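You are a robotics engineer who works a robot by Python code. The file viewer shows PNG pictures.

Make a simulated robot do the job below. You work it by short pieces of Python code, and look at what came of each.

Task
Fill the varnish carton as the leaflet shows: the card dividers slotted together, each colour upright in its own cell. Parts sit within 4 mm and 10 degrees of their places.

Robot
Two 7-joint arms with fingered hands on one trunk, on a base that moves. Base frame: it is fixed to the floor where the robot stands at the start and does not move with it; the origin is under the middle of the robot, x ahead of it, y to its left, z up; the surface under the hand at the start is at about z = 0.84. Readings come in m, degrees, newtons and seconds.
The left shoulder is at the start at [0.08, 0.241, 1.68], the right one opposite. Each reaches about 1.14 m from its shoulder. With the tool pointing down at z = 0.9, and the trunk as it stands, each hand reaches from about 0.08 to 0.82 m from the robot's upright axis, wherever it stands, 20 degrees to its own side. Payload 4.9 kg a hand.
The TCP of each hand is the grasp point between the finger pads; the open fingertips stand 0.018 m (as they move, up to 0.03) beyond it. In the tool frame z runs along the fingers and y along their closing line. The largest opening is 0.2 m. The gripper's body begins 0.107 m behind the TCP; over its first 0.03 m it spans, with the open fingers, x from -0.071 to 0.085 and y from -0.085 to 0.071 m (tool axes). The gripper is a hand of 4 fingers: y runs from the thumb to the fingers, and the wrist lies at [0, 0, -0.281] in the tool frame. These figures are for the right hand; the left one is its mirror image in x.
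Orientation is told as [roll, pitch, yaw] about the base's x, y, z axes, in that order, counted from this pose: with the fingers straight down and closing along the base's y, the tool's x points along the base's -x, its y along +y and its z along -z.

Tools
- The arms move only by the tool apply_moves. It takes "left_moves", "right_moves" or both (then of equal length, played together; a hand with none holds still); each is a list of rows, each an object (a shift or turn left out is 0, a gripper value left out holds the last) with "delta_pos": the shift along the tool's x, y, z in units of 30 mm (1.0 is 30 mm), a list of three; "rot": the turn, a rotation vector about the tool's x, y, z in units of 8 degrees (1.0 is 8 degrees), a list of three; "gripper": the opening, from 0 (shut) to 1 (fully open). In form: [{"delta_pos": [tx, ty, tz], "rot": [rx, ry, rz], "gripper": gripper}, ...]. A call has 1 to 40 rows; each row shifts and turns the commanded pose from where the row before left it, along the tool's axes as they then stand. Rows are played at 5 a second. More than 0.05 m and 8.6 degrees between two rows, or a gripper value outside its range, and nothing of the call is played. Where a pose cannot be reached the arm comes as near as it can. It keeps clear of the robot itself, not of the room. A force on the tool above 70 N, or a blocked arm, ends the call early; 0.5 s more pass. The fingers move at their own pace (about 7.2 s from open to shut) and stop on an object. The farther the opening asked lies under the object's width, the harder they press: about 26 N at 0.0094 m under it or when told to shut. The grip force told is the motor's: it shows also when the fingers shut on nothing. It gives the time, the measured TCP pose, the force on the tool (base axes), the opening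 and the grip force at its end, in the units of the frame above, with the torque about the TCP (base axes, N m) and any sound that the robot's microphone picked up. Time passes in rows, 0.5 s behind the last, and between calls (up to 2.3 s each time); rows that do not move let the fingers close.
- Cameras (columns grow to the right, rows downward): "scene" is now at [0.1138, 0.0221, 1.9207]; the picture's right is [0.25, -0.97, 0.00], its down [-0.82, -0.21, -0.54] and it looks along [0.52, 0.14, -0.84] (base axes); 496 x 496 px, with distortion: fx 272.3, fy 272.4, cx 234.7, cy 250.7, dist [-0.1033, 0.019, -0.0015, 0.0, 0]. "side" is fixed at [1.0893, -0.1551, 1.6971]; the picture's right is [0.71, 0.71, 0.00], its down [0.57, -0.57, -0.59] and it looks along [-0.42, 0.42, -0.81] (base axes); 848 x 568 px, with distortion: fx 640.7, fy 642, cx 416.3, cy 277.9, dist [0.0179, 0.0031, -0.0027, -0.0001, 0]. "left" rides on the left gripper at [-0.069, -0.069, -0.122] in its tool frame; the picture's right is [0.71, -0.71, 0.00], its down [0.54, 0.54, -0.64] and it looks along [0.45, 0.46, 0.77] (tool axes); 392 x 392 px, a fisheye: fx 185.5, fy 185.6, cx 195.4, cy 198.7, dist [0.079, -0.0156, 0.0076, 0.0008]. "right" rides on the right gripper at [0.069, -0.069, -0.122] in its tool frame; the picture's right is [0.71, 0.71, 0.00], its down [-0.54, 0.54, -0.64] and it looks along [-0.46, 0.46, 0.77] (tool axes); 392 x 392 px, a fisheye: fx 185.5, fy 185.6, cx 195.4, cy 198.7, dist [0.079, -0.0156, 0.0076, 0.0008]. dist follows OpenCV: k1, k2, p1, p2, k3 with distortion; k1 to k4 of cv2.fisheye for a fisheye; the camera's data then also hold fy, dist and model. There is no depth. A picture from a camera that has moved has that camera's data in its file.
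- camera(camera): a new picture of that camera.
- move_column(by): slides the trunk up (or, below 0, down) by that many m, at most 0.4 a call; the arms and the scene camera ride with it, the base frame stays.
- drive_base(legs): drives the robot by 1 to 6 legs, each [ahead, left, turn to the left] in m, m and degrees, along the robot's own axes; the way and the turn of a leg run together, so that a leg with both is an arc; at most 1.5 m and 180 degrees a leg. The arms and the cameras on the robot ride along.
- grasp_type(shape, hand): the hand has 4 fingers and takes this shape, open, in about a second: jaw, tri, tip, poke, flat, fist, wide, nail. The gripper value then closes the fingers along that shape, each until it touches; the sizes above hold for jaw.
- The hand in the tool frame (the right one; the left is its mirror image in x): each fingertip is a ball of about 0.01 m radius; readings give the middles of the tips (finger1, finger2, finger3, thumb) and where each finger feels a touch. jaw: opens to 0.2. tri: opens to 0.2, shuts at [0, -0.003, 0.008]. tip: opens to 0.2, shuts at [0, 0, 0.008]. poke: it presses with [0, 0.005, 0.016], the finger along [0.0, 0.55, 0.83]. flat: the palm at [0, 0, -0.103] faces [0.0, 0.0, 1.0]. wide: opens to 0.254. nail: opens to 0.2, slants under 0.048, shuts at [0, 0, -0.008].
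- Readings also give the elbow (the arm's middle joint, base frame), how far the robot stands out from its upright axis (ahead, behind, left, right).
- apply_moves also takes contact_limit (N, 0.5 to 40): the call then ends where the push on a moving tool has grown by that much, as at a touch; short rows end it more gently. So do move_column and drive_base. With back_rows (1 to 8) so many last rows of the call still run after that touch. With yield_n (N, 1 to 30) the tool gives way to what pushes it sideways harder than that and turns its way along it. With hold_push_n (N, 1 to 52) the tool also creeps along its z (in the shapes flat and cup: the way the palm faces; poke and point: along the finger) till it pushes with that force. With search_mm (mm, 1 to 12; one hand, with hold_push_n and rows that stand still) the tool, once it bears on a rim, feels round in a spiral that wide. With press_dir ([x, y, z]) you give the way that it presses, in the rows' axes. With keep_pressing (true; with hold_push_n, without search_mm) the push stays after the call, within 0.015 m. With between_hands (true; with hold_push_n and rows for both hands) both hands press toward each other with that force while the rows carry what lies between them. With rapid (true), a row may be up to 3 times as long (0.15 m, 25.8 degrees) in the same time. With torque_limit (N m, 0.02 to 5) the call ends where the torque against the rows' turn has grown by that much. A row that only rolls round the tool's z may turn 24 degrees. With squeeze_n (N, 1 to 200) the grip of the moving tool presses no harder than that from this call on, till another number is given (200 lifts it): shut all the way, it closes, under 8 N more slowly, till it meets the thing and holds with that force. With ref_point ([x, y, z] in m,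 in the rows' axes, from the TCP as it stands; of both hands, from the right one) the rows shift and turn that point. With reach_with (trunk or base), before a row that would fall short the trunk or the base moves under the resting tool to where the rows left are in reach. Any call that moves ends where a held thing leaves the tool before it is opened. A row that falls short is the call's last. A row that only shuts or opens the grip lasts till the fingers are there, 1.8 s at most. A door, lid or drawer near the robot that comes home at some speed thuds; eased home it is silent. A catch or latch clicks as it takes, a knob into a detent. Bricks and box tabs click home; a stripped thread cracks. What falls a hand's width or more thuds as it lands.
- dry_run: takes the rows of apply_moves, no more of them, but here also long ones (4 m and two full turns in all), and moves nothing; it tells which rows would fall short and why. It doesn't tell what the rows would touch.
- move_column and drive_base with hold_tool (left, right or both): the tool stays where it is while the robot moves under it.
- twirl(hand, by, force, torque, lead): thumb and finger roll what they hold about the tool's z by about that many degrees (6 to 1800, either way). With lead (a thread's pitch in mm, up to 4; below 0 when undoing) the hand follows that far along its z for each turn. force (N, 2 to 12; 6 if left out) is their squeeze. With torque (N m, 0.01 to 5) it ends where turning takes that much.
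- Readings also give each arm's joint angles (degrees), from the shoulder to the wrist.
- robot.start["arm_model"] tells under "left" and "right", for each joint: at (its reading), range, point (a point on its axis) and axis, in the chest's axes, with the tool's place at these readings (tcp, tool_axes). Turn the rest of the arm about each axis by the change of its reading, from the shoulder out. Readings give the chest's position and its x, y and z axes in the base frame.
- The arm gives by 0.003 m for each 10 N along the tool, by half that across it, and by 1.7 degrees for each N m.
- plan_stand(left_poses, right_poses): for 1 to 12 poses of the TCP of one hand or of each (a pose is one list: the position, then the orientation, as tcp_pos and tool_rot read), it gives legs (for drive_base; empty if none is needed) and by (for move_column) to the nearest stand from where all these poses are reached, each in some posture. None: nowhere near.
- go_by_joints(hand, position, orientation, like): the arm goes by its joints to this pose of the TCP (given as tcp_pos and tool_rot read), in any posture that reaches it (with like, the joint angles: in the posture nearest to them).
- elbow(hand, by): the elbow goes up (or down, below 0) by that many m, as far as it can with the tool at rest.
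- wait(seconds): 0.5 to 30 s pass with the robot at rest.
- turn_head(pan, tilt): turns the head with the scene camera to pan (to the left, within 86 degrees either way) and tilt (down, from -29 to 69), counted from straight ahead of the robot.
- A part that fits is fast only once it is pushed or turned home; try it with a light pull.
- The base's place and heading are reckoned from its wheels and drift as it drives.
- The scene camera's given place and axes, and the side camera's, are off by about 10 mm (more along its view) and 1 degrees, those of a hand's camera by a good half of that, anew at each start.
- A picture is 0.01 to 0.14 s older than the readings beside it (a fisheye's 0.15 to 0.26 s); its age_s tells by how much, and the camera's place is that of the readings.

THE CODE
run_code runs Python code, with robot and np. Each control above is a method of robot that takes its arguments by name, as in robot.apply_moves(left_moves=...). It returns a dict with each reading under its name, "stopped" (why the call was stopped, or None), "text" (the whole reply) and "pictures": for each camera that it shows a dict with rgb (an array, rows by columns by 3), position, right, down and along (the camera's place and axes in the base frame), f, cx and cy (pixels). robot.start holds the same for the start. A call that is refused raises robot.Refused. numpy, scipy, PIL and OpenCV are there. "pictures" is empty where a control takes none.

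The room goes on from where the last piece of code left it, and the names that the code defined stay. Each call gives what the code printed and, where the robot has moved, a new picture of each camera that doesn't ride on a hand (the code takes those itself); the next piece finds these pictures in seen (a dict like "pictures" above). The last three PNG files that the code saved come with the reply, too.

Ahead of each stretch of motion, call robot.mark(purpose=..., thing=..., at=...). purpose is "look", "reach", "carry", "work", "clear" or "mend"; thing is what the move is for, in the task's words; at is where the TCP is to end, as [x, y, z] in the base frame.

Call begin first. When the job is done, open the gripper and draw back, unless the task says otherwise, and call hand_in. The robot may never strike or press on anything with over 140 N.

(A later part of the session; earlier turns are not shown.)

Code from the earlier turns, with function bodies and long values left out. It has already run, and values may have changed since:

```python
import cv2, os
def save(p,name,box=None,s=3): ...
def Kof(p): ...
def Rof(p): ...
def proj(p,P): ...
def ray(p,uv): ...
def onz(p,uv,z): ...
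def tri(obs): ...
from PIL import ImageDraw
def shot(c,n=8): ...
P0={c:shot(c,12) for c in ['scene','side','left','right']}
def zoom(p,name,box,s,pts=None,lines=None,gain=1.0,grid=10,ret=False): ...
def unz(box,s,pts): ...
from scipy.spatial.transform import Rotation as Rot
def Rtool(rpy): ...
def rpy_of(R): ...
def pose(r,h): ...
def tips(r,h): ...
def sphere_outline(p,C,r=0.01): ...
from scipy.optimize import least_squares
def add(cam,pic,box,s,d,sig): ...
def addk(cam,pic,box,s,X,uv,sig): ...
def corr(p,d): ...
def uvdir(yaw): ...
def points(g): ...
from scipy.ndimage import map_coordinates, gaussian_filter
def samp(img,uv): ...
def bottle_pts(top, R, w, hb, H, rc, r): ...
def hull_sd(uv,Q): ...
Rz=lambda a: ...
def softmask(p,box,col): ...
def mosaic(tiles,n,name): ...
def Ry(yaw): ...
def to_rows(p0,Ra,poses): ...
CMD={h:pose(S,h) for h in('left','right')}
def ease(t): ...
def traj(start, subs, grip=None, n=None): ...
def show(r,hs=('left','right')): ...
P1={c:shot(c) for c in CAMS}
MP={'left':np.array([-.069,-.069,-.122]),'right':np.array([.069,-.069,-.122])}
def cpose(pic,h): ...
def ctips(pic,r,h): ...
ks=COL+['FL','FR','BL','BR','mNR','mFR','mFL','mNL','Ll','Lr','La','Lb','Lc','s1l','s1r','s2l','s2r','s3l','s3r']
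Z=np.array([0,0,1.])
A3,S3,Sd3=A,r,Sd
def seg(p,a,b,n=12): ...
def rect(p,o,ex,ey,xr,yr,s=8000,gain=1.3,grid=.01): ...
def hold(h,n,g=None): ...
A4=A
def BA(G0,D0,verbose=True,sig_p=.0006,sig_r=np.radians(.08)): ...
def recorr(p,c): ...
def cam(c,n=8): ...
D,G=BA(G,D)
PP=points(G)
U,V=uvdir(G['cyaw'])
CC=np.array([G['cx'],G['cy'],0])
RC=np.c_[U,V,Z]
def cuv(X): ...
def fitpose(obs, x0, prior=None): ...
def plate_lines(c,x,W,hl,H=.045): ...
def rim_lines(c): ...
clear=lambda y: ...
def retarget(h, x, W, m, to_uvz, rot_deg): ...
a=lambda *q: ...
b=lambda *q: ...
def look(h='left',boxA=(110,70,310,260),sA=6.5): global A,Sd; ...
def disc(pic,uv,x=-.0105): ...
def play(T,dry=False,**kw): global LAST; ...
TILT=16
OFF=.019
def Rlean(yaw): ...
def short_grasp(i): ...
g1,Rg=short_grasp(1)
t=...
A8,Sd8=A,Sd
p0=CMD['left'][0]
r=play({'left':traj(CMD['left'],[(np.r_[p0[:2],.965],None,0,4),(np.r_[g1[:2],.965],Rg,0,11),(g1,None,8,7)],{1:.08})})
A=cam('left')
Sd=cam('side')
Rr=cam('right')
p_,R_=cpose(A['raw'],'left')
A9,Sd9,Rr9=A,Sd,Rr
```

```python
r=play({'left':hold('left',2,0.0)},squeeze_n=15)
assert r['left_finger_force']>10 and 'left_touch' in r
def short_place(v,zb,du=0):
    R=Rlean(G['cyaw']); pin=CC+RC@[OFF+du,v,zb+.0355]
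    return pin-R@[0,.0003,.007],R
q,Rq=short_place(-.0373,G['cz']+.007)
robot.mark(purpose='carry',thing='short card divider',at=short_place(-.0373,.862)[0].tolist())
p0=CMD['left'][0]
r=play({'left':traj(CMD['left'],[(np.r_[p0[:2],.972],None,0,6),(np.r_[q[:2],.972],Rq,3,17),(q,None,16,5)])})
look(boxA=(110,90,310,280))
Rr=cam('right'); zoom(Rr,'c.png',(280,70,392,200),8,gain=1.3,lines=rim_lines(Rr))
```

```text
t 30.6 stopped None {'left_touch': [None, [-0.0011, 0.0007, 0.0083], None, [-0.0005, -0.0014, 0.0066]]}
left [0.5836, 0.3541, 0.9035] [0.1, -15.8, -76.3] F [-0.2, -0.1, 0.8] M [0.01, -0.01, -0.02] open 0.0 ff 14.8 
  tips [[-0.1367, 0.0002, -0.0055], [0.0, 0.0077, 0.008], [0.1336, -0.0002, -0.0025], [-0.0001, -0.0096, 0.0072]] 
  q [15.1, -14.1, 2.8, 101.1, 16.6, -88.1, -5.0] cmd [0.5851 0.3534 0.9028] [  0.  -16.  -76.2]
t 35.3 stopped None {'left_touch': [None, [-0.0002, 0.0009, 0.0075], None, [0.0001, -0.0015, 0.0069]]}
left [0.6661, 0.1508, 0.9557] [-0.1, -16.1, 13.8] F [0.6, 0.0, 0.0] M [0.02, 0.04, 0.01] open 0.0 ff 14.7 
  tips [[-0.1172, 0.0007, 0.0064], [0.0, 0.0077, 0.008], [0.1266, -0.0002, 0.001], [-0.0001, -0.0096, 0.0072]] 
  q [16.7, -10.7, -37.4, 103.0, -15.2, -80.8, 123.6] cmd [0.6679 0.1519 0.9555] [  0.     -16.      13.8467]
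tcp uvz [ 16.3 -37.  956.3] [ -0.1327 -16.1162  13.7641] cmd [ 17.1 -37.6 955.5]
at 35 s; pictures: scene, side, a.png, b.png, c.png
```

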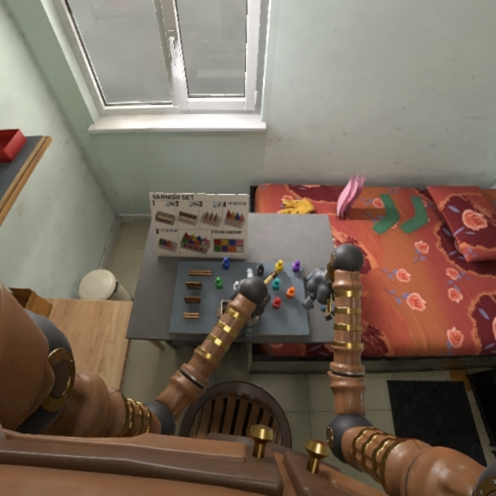

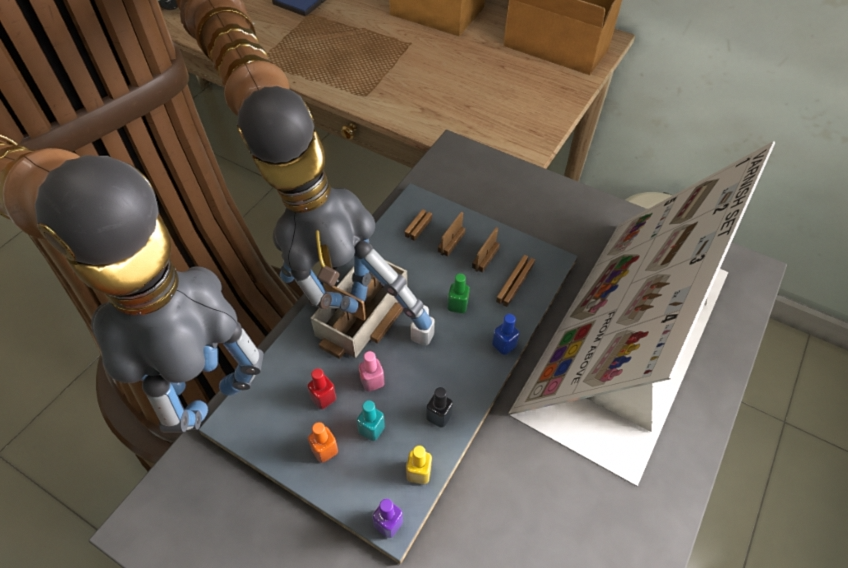

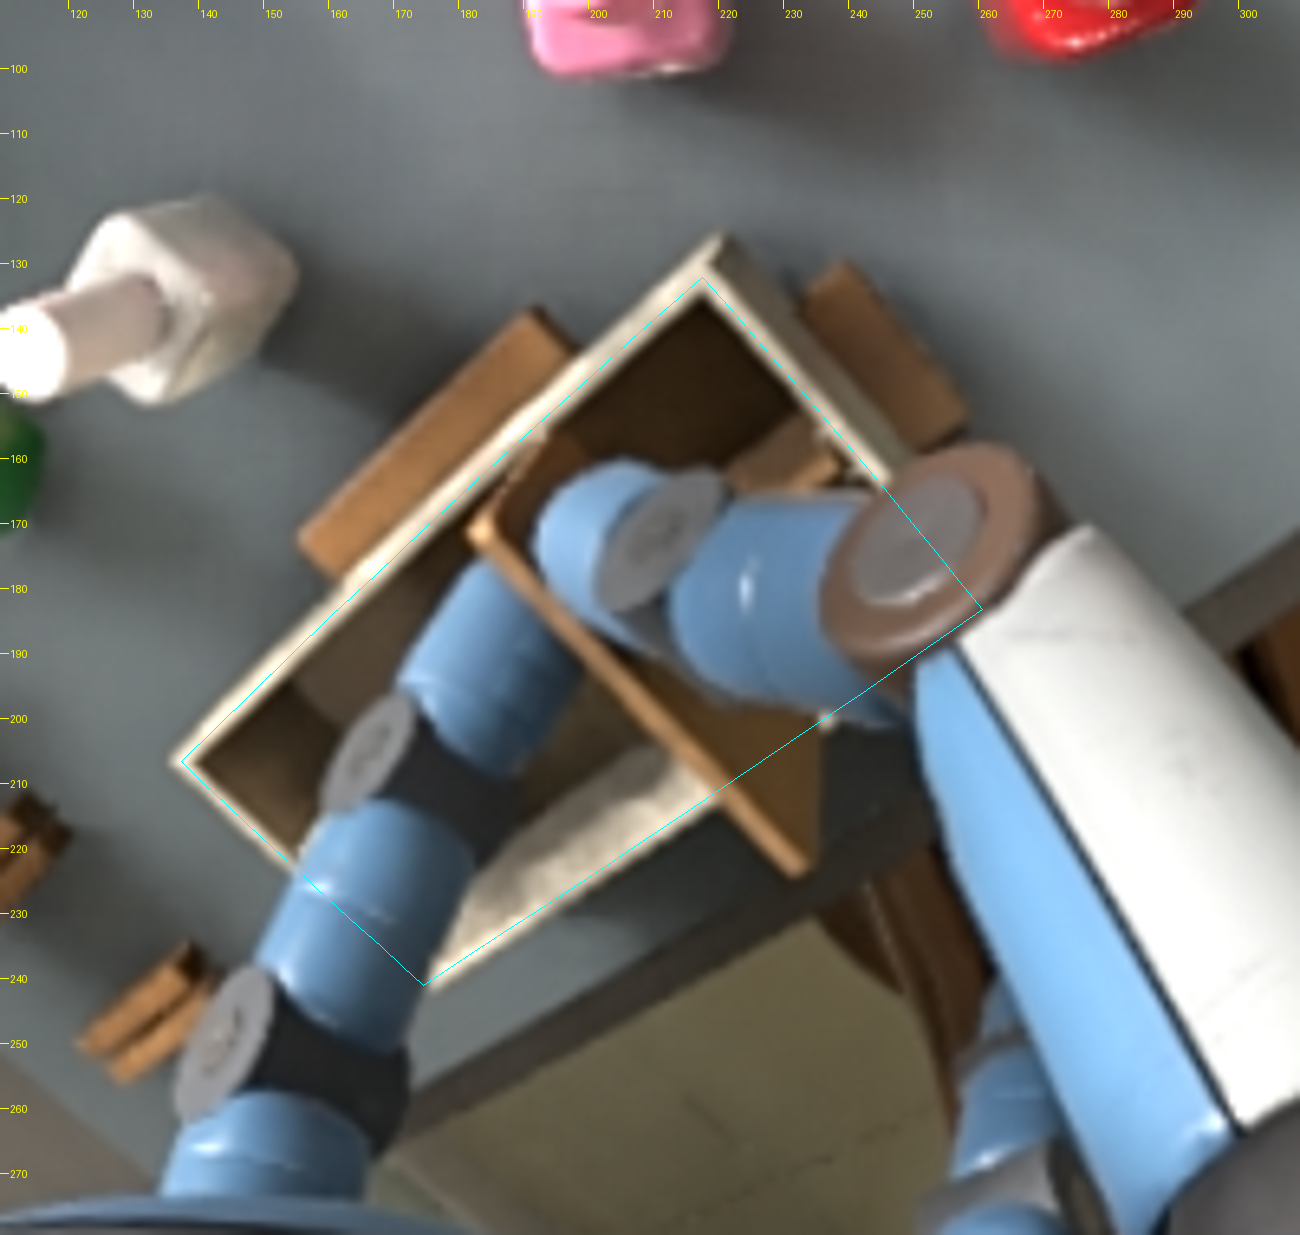

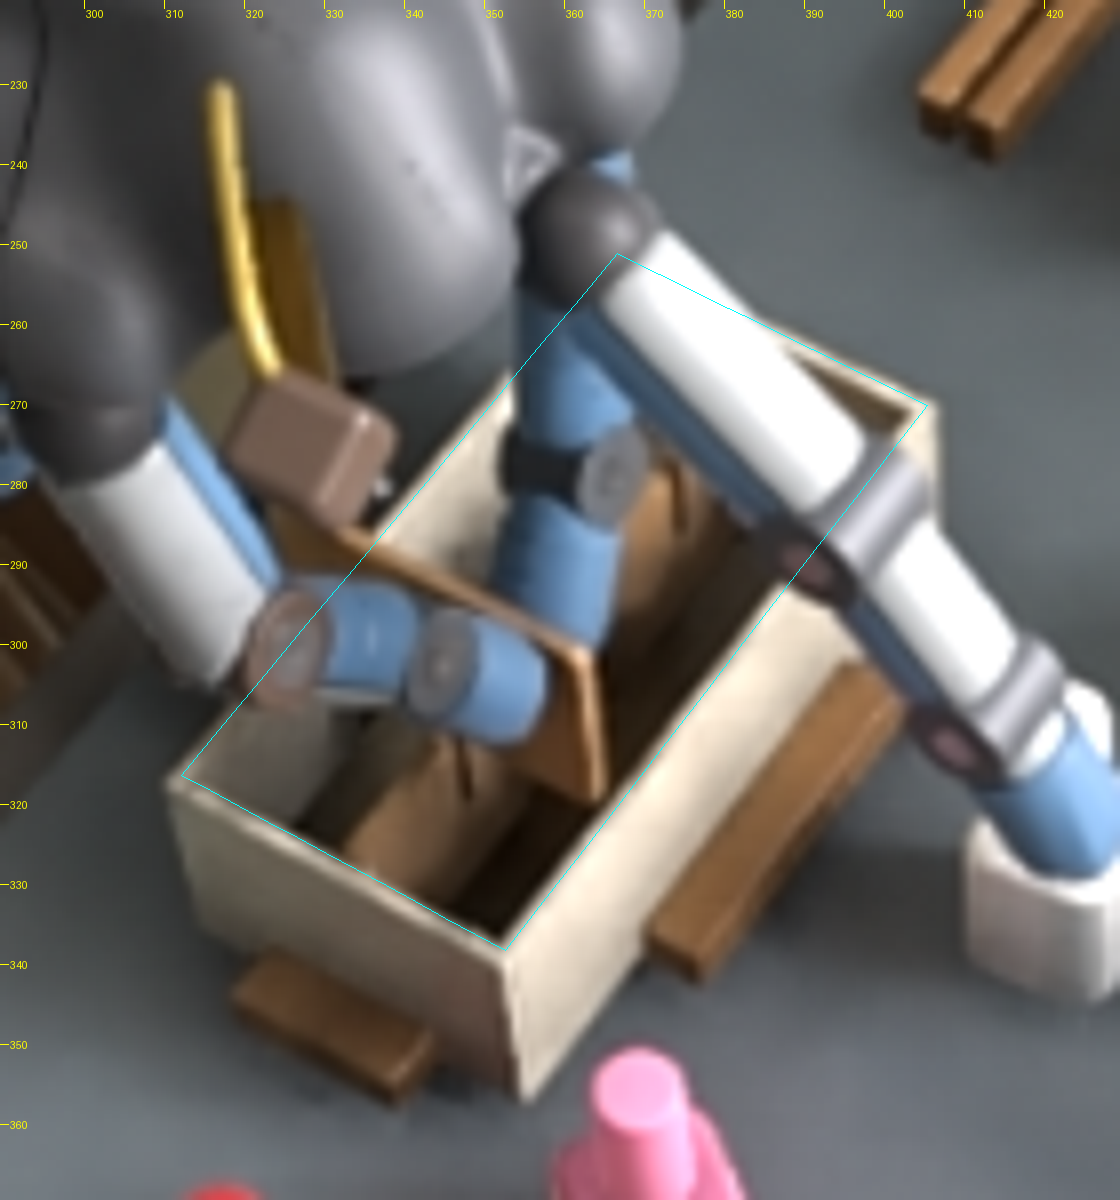

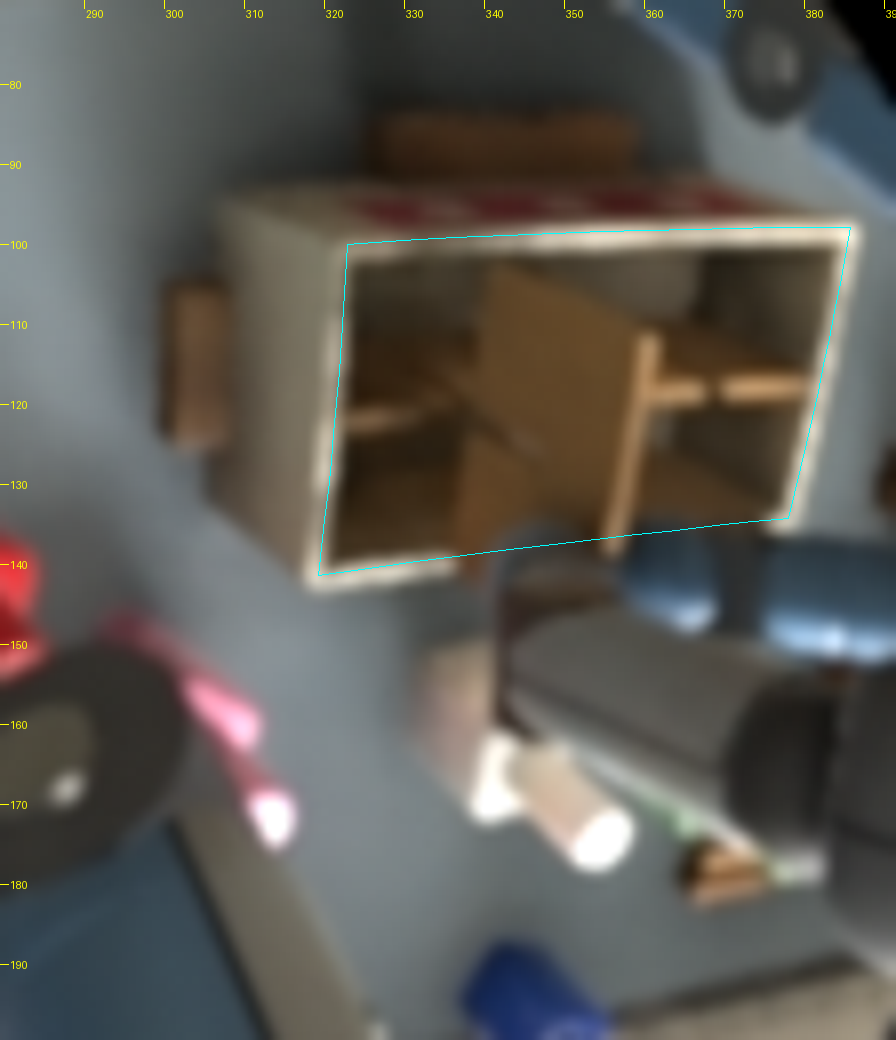

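```python
WALL=.0034; TH=.0017; SL=.0333; DH=.045
def carton_W(c,m): return CC+RC@(np.array([c[0],c[1],G['cz']])+np.array(m)@Rz(c[2]).T)
def part_W(x,m): return CC+(x[:3]+Rot.from_rotvec(x[3:6],degrees=True).apply(m))@RC.T
def cW_(c,m): return CC+(np.array([c[0],c[1],G['cz']])+np.array(m)@Rz(c[2]).T)@RC.T
def find(c,X,dX,mode,rng,wpx=1.0):
    uv=proj(c,X); t=proj(c,X+dX*1e-3)-uv; t/=np.linalg.norm(t,axis=1)[:,None]; n=np.c_[-t[:,1],t[:,0]]
    s=np.arange(-rng-4,rng+4.01,.1); pts=uv[:,None]+s[None,:,None]*n[:,None]
    if 'sm' not in c: c['sm']=gaussian_filter(c['rgbf'],(.4,.4,0))
    I=np.mean([cv2.remap(c['sm'],(pts[...,0]+k*t[:,None,0]).astype(np.float32),(pts[...,1]+k*t[:,None,1]).astype(np.float32),cv2.INTER_CUBIC) for k in(-1,0,1)],0)
    from scipy.ndimage import gaussian_filter1d as g1d
    if mode=='edge': sc_=np.linalg.norm(g1d(I,5,axis=1,order=1),axis=2)*10
    else: sc_=-g1d(I[...,0],10*wpx,axis=1,order=2)*100*wpx
    ok=np.abs(s)<=rng; sc_=sc_[:,ok]; j=sc_.argmax(1); good=(j>0)&(j<ok.sum()-1)&(sc_.max(1)>4)
    return uv+s[ok][j][:,None]*n,n,good,I[:,ok][np.arange(len(j)),j]
def carton_segs(c):
    o=(c['position']-CC)@RC; cw,cl=G['cW']/2,G['cL']/2; out=[]
    for s in(-1,1):
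        u=s*cw-np.sign(o[0]-s*cw)*WALL/2; out.append(('c',(u,-cl+.005,0),(u,cl-.005,0),'edge',30))
        v=s*cl-np.sign(o[1]-s*cl)*WALL/2
        out+=[('c',(-cw+.004,v,0),(-.007,v,0),'edge',8),('c',(.007,v,0),(cw-.004,v,0),'edge',8)]
    return out
def short_segs(c,x):
    o=(c['position']-CC)@RC-x[:3]; f=np.sign(o[1])*TH
    out=[('p',(-SL+.003,0,0),(SL-.003,0,0),'ridge',20),('p',(-SL+.003,f,-DH),(-.006,f,-DH),'edge',8),('p',(.006,f,-DH),(SL-.003,f,-DH),'edge',10)]
    for s in(-1,1):
        v=-f if s*o[0]>SL else f; out.append(('p',(s*SL,v,-.005),(s*SL,v,-DH+.005),'edge',12))
    return out
def hand_occl(c,X,hands):
    # true where the sight line passes the hand's links
    occ=np.zeros(len(X),bool); o=c['position']; d=X-o; L=np.linalg.norm(d,axis=1); d=d/L[:,None]
    for h,(p,R),tp in hands:
        B=[]
        for t in np.array(tp):
            rr=np.hypot(*t[:2]); e=np.r_[t[:2]/rr,0]
            if rr<.06: J=[t,e*(rr+.017)+[0,0,t[2]-.022],e*(rr*.7+.046)+[0,0,-.047],e*.055+[0,0,-.115]]
            else: J=[t,e*(rr-.005)+[0,0,t[2]-.026],e*(rr*.65+.026)+[0,0,t[2]-.062],e*.055+[0,0,-.115]]
            for a_,b_ in zip(J,J[1:]): B+=[(k,.0145) for k in np.linspace(a_,b_,7)]
        B+=[(np.array([0,0,-.145]),.066),(np.array([0,0,-.22]),.035),(np.array([0,0,-.28]),.05)]
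        if np.linalg.norm(p+R@MP[h]-o)>.03: B.append((MP[h]+[0,0,-.01],.018))
        for k,rad in B:
            w=p+R@k-o; s=d@w; occ|=(s>0)&(s<L)&(w@w-s*s<rad*rad)
    return occ
def edgefit(cams,c0,x0,segfun,hands,prior=None,rngs=(3,2,1.5,1.2),partocc=None,verbose=True):
    nc=len(cams); z=np.r_[c0,x0,np.zeros(3*nc)]
    def Xw(z,kind,m,i): return (cW_(z[:3],m) if kind=='c' else part_W(z[3:9],m))+z[9+3*i:12+3*i]
    for rng in rngs:
        M=[]
        for i,c in enumerate(cams):
            for kind,a_,b_,mode,n in carton_segs(c)+(segfun(c,z[3:9]) if segfun else []):
                m=np.linspace(a_,b_,n); X=Xw(z,kind,m,i); dX=(X[-1]-X[0])/np.linalg.norm(X[-1]-X[0])
                q,nn,good,colr=find(c,X,dX,mode,rng); good&=~hand_occl(c,X,hands)
                good&=(q.min(1)>3)&(q[:,0]<c['rgbf'].shape[1]-4)
                if kind=='c' and partocc is not None:
                    for pts in partocc: good&=hull_sd(proj(c,part_W(z[3:9],pts)),proj(c,X))[0]>1.5
                if good.any(): M.append((i,kind,m[good],q[good],nn[good]))
        def rs(z):
            e=[((proj(cams[i],Xw(z,k,m,i))-q)*n).sum(1)/.35 for i,k,m,q,n in M]
            e=np.concatenate(e); e=np.sign(e)*np.sqrt(np.log1p(e*e))
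            pr=[z[9+3*i:12+3*i]/(.00002 if c['model']!='fisheye' else .0005) for i,c in enumerate(cams)]
            pr.append((z[3:9]-x0)/np.array([.003]*3+[3]*3))
            if prior: pr.append(prior(z[3:9]))
            return np.concatenate([e]+pr)
        s=least_squares(rs,z,x_scale=np.r_[.001,.001,1,[.001]*3,[1]*3,[.001]*3*nc]); z=s.x
    if verbose: print('carton',np.round(z[:2]*1000,2),round(z[2],2),'part',np.round(z[3:6]*1000,1),np.round(z[6:9],2),'cam shifts',np.round(z[9:]*1000,1))
    return z,M
def handstate(): return [(h,cpose(robot.camera(camera=h)['pictures'][h],h),LAST[h+'_fingertips']) for h in('left','right')]
box8=lambda a_,b_,h:np.array([[i*a_,j*b_,k] for i in(-1,1) for j in(-1,1) for k in(0,-h)])
def draw_fit(cams,z,M,corners,name,half=.06,centre=None):
    tiles=[]
    for i,c in enumerate(cams):
        sh=z[9+3*i:12+3*i]; X=part_W(z[3:9],corners)+sh
        L=[seg(c,X[j],X[k]) for j in range(8) for k in range(j) if bin(j^k).count('1')==1]
        c0=X.mean(0) if centre is None else centre
        u0=proj(c,c0)[0]; rr=int(half*c['f']/np.linalg.norm(c0-c['position']))
        bx=(int(u0[0])-rr,int(u0[1])-rr,int(u0[0])+rr,int(u0[1])+rr); sc_=350/rr
        im=zoom(c,None,bx,sc_,lines=L,gain=1.5,ret=True); d=ImageDraw.Draw(im)
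        for m in M:
            if m[0]==i:
                for q in (m[3]-bx[:2]+.5)*sc_: d.ellipse([q[0]-1.5,q[1]-1.5,q[0]+1.5,q[1]+1.5],fill=(255,0,255) if m[1]=='p' else (255,0,0))
        tiles.append(im)
    mosaic(tiles,2,name)
def short_init():
    p_,R_=cpose(A['raw'],'left'); pin=(p_+R_@[0,0,.007]-CC)@RC
    return np.r_[pin+[-OFF,0,.0085],0,0,0]
H=handstate()
# carton alone, from the pictures at the pick
z9,M9=edgefit([Sd9,Rr9,A9],[0,-.001,0],np.zeros(6),None,[('left',cpose(A9['raw'],'left'),[[-0.1469,0,-0.0127],[0,0.0179,0.0073],[0.1429,0,-0.0098],[0,-0.0177,0.0074]])])
z0,_=edgefit([recorr(P0['side'],'side')],[0,0,0],np.zeros(6),None,[])
z,M=edgefit([A,Sd,Rr],z9[:3],short_init(),short_segs,H,partocc=[box8(SL,TH,DH)])
def short_report(z):
    rel=lambda m:np.round((((part_W(z[3:9],m)-CC)@RC-[z[0],z[1],G['cz']])@Rz(z[2]))*1000,1)
    print('rel. carton: front',rel((-SL,0,-DH)),'mid',rel((0,0,-DH)),'back',rel((SL,0,-DH)),'top mid',rel((0,0,0)))
short_report(z); draw_fit([A,Sd,Rr],z,M,box8(SL,TH,DH),'a.png')
ztop=G['cz']-.002
mosaic([rect(c,CC+Z*ztop,-V,U,(-.08,.08),(-.012,.012),gain=1.5) for c in(A8,A9,Sd9,Rr9)],1,'b.png')
```

```text
carton [ 0.23 -1.09] 0.04 part [ 0. -0. -0.] [-0.  0. -0.] cam shifts [ 0.  -0.  -0.  -3.2  0.2 -0.3 -0.9  0.8 -2.1]
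carton [ 0.4  -4.15] 0.0 part [-0. -0.  0.] [-0.  0. -0.] cam shifts [-0. -0.  0.]
carton [ 0.43 -1.33] 0.06 part [  1.1 -37.3 954.7] [-1.55  1.49  0.66] cam shifts [-0.4  0.5  0.6 -0.  -0.   0.   1.1  0.6  0.9]
rel. carton: front [-33.8 -37.5   4.3] mid [ -0.5 -37.2   3.4] back [ 32.8 -36.9   2.6] top mid [  0.7 -36.   48.4]
at 35 s; pictures: a.png, b.png
```

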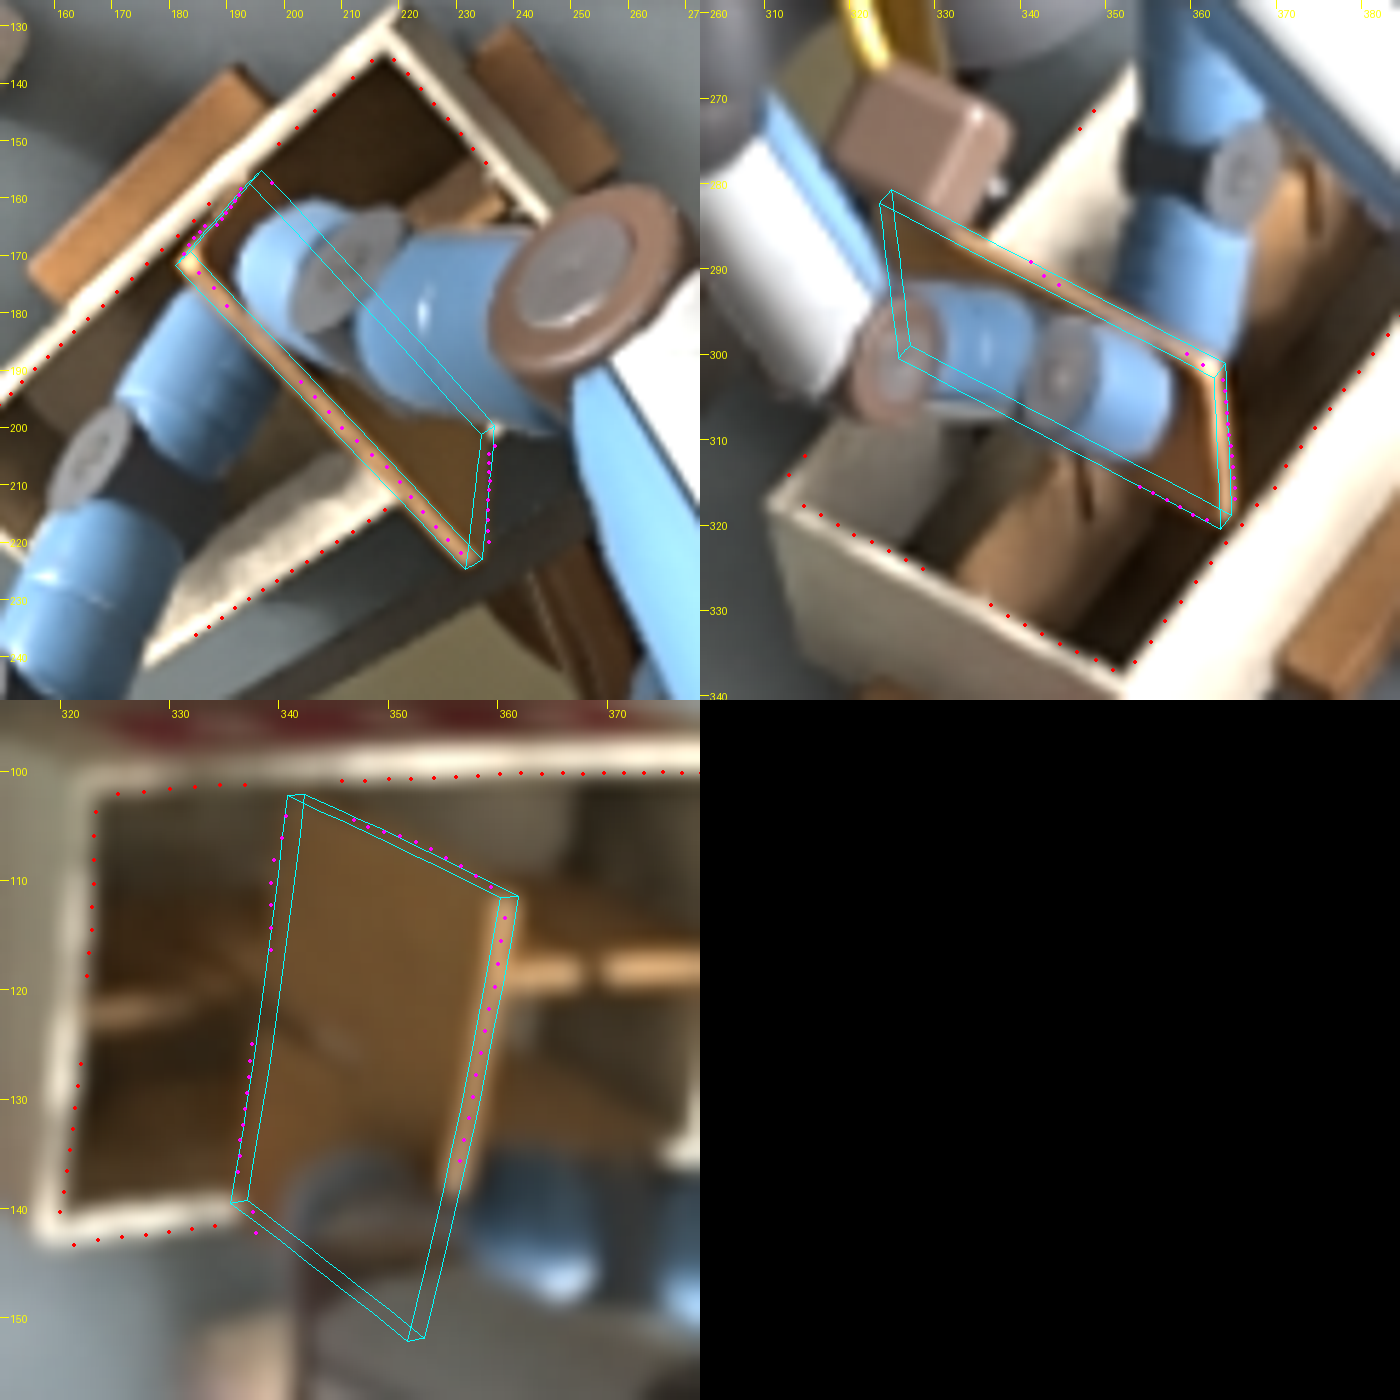

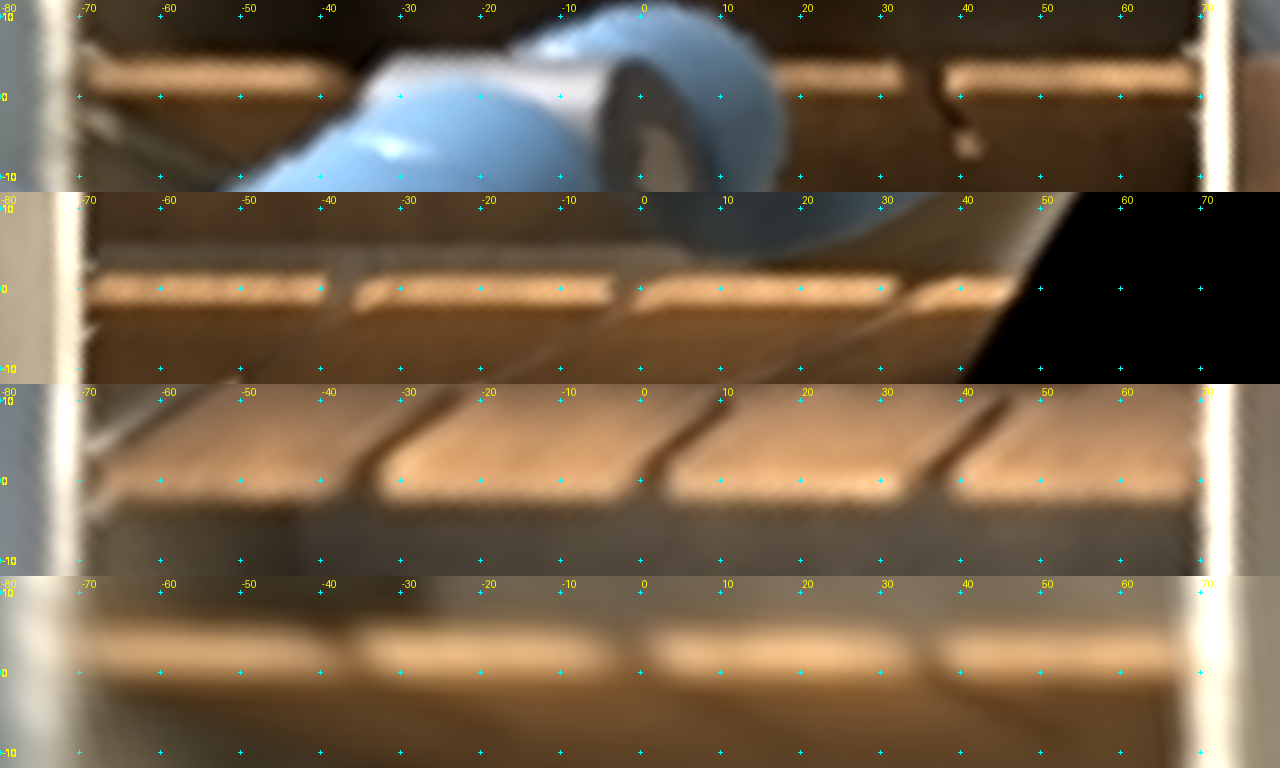

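```python
from scipy.ndimage import gaussian_filter1d as g1d
def find(c,X,dX,mode,rng,wpx=1.0):
    uv=proj(c,X); t=proj(c,X+dX*1e-3)-uv; t/=np.linalg.norm(t,axis=1)[:,None]; n=np.c_[-t[:,1],t[:,0]]
    s=np.arange(-rng-4,rng+4.01,.1); pts=uv[:,None]+s[None,:,None]*n[:,None]
    if 'sm' not in c: c['sm']=gaussian_filter(c['rgbf'],(.4,.4,0))
    I=np.mean([cv2.remap(c['sm'],(pts[...,0]+k*t[:,None,0]).astype(np.float32),(pts[...,1]+k*t[:,None,1]).astype(np.float32),cv2.INTER_CUBIC) for k in(-1,0,1)],0)
    if not isinstance(mode,str):
        sg=np.sign(((proj(c,X+RC@np.array(mode)*1e-3)-uv)*n).sum(1))
        sc_=g1d(np.clip(I[...,1:].mean(2),0,None)**2/250,5,axis=1,order=1)*10*sg[:,None]
    elif mode=='edge': sc_=np.linalg.norm(g1d(I,5,axis=1,order=1),axis=2)*10
    else: sc_=-g1d(I[...,0],10*wpx,axis=1,order=2)*100*wpx
    ok=np.abs(s)<=rng; sc_=sc_[:,ok]; j=sc_.argmax(1); good=(j>0)&(j<ok.sum()-1)&(sc_.max(1)>4)
    return uv+s[ok][j][:,None]*n,n,good,I[:,ok][np.arange(len(j)),j]
def carton_segs(c):
    o=(c['position']-CC)@RC; cw,cl=G['cW']/2,G['cL']/2; out=[]
    hw=max(WALL/2,.85*np.linalg.norm(o-[0,0,.9])/c['f'])
    for s in(-1,1):
        k=np.sign(o[0]-s*cw); u=s*cw-k*hw; out.append(('c',(u,-cl+.005,0),(u,cl-.005,0),(k,0,0),30))
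        k=np.sign(o[1]-s*cl); v=s*cl-k*hw
        out+=[('c',(-cw+.004,v,0),(-.007,v,0),(0,k,0),8),('c',(.007,v,0),(cw-.004,v,0),(0,k,0),8)]
    return out
z0,_=edgefit([recorr(P0['side'],'side')],[0,0,0],np.zeros(6),None,[])
z9,M9=edgefit([Sd9,Rr9,A9],[0,-.001,0],np.zeros(6),None,[('left',cpose(A9['raw'],'left'),[[-0.1469,0,-0.0127],[0,0.0179,0.0073],[0.1429,0,-0.0098],[0,-0.0177,0.0074]])])
for cams in([A],[A,Sd],[A,Sd,Rr]):
    z,M=edgefit(cams,z9[:3],short_init(),short_segs,H,partocc=[box8(SL,TH,DH)]); short_report(z)
draw_fit([A,Sd,Rr],z,M,box8(SL,TH,DH),'a.png')
zoom(A,'b.png',(170,145,245,230),14,gain=1.5)
```

```text
carton [ 0.77 -0.7 ] 0.02 part [0. 0. 0.] [ 0.  0. -0.] cam shifts [-0. -0.  0.]
carton [ 0.77 -1.35] -0.01 part [-0. -0. -0.] [0. 0. 0.] cam shifts [ 0.  -0.  -0.   0.5 -0.1  1.5 -1.7  1.1 -2.2]
carton [ 0.57 -0.88] 0.07 part [  1.4 -38.6 958.8] [-0.17 -0.28 -0.46] cam shifts [ 0.1 -0.   0.8]
rel. carton: front [-32.3 -37.6   7.4] mid [  1.  -37.9   7.6] back [ 34.3 -38.2   7.7] top mid [  0.7 -37.7  52.6]
carton [ 1.05 -1.76] 0.09 part [  1.7 -38.6 957. ] [-1.04  0.11  0.09] cam shifts [-0.6  0.6  1.   0.  -0.  -0. ]
rel. carton: front [-32.8 -37.6   5.8] mid [  0.5 -37.6   5.8] back [ 33.8 -37.6   5.7] top mid [  0.6 -36.8  50.8]
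carton [ 1.04 -1.72] 0.09 part [  1.6 -38.1 955.9] [-1.31  0.68  0.28] cam shifts [-0.5  0.6  1.   0.  -0.  -0.   0.2  0.2  0.7]
rel. carton: front [-33.3 -37.5   5. ] mid [  0.  -37.4   4.6] back [ 33.3 -37.3   4.2] top mid [  0.5 -36.3  49.6]
at 35 s; pictures: a.png, b.png
```

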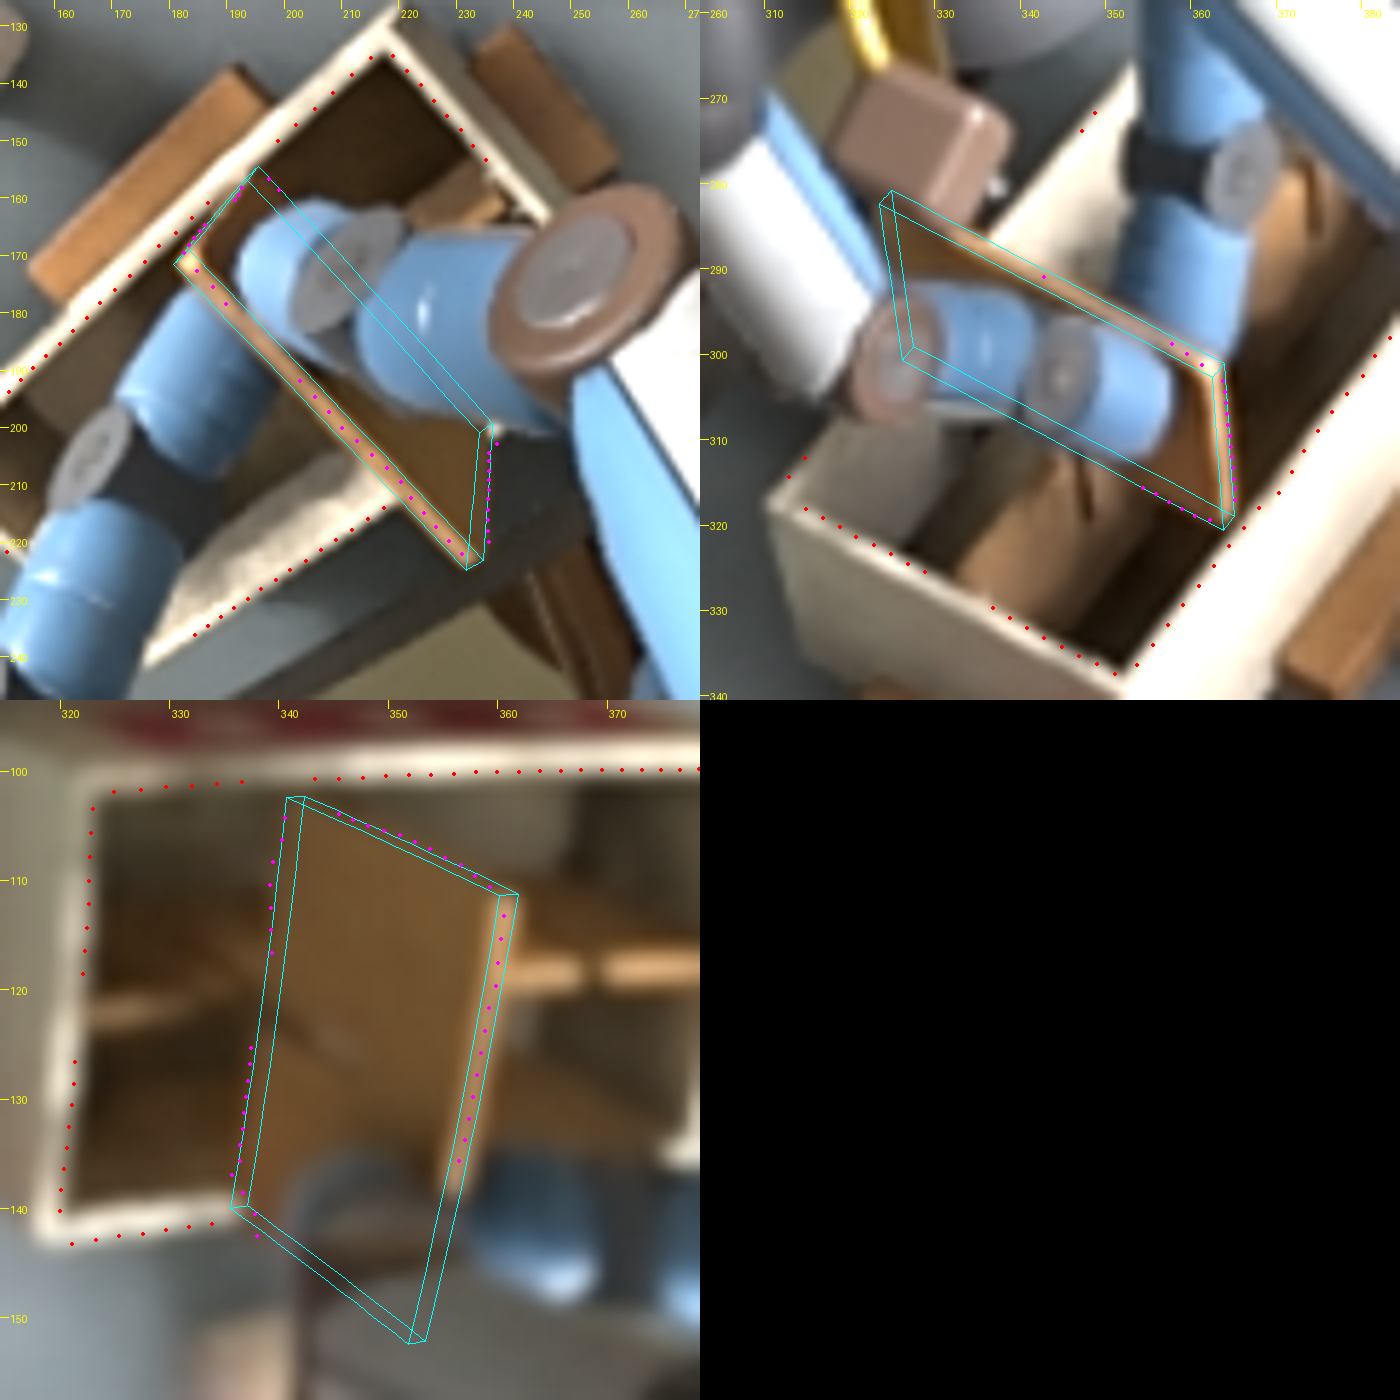

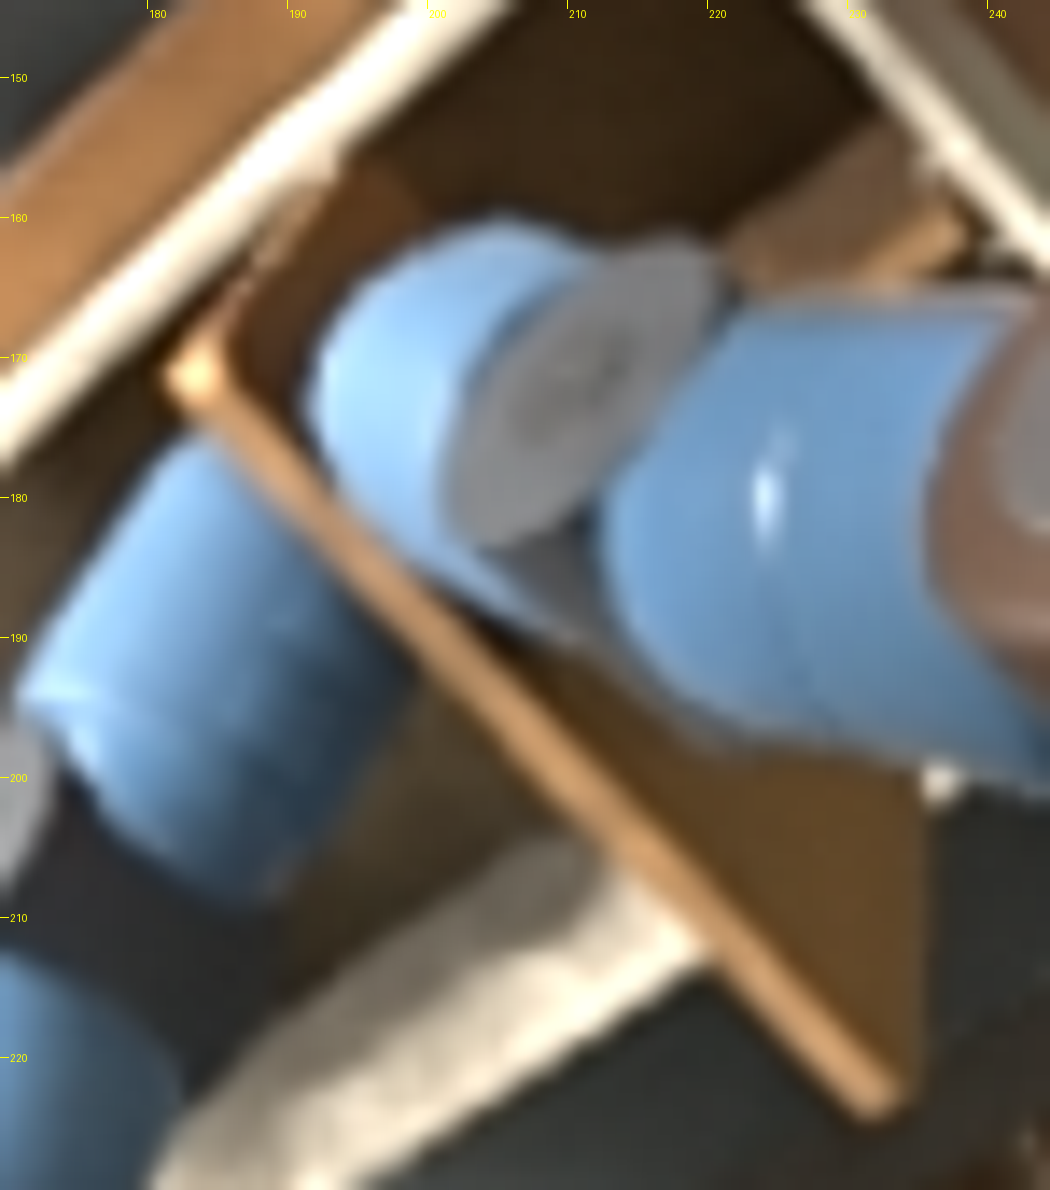

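```python
def measure_short(extra=[]):
    global A,Sd,Rr,z,M,H
    A=cam('left'); Sd=cam('side'); Rr=cam('right'); H=handstate(); print('tcp',cuv(cpose(A['raw'],'left')[0]),'cmd',cuv(CMD['left'][0]))
    c0=z[:3].copy()
    for cams in([A,Sd],[A,Sd,Rr]):
        z,M=edgefit(cams,c0,short_init(),short_segs,H,partocc=[box8(SL,TH,DH)]); short_report(z)
    draw_fit([A,Sd,Rr],z,M,box8(SL,TH,DH),'a.png')
    zoom(A,'b.png',(150,125,265,245),9,gain=1.5)
def nudge(h,d,n,**kw): return play({h:traj(CMD[h],[(CMD[h][0]+RC@np.array(d)/1000,None,0,n)])},**kw)
r=nudge('left',[0,1.6,-2.5],2,contact_limit=2)
measure_short()
```

```text
t 36.1 stopped None {'left_touch': [None, [0.0001, 0.0004, 0.0084], None, [0.0003, -0.0018, 0.008]]}
left [0.6661, 0.153, 0.9538] [-0.2, -16.1, 13.8] F [-0.2, 0.5, 0.2] M [0.0, 0.0, 0.0] open 0.0 ff 14.9 
  tips [[-0.1166, -0.0002, 0.0065], [0.0, 0.0077, 0.008], [0.1266, -0.0002, 0.001], [0.0, -0.0076, 0.0088]] 
  q [16.7, -10.7, -37.3, 102.8, -15.2, -80.5, 123.5] cmd [0.6675 0.1535 0.953 ] [  0.     -16.      13.8467]
tcp [ 17.  -37.2 952.1] cmd [ 17.1 -36.  953. ]
carton [ 1.16 -1.71] -0.0 part [  1.6 -36.5 952.2] [-1.07  2.11  0.5 ] cam shifts [ 0.4 -0.4 -0.6 -0.   0.   0. ]
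rel. carton: front [-34.4 -36.    2.2] mid [ -1.2 -35.7   1. ] back [ 32.1 -35.4  -0.3] top mid [  0.5 -34.8  45.9]
carton [ 1.14 -1.61] 0.01 part [  1.8 -36.7 952.9] [-1.82  1.21  0.52] cam shifts [ 0.4 -0.5 -0.7 -0.   0.   0.   0.2  0.2  0.7]
rel. carton: front [-33.6 -36.8   2.3] mid [ -0.3 -36.5   1.6] back [ 33.  -36.2   0.9] top mid [  0.6 -35.1  46.6]
at 36 s; pictures: scene, side, a.png, b.png
```

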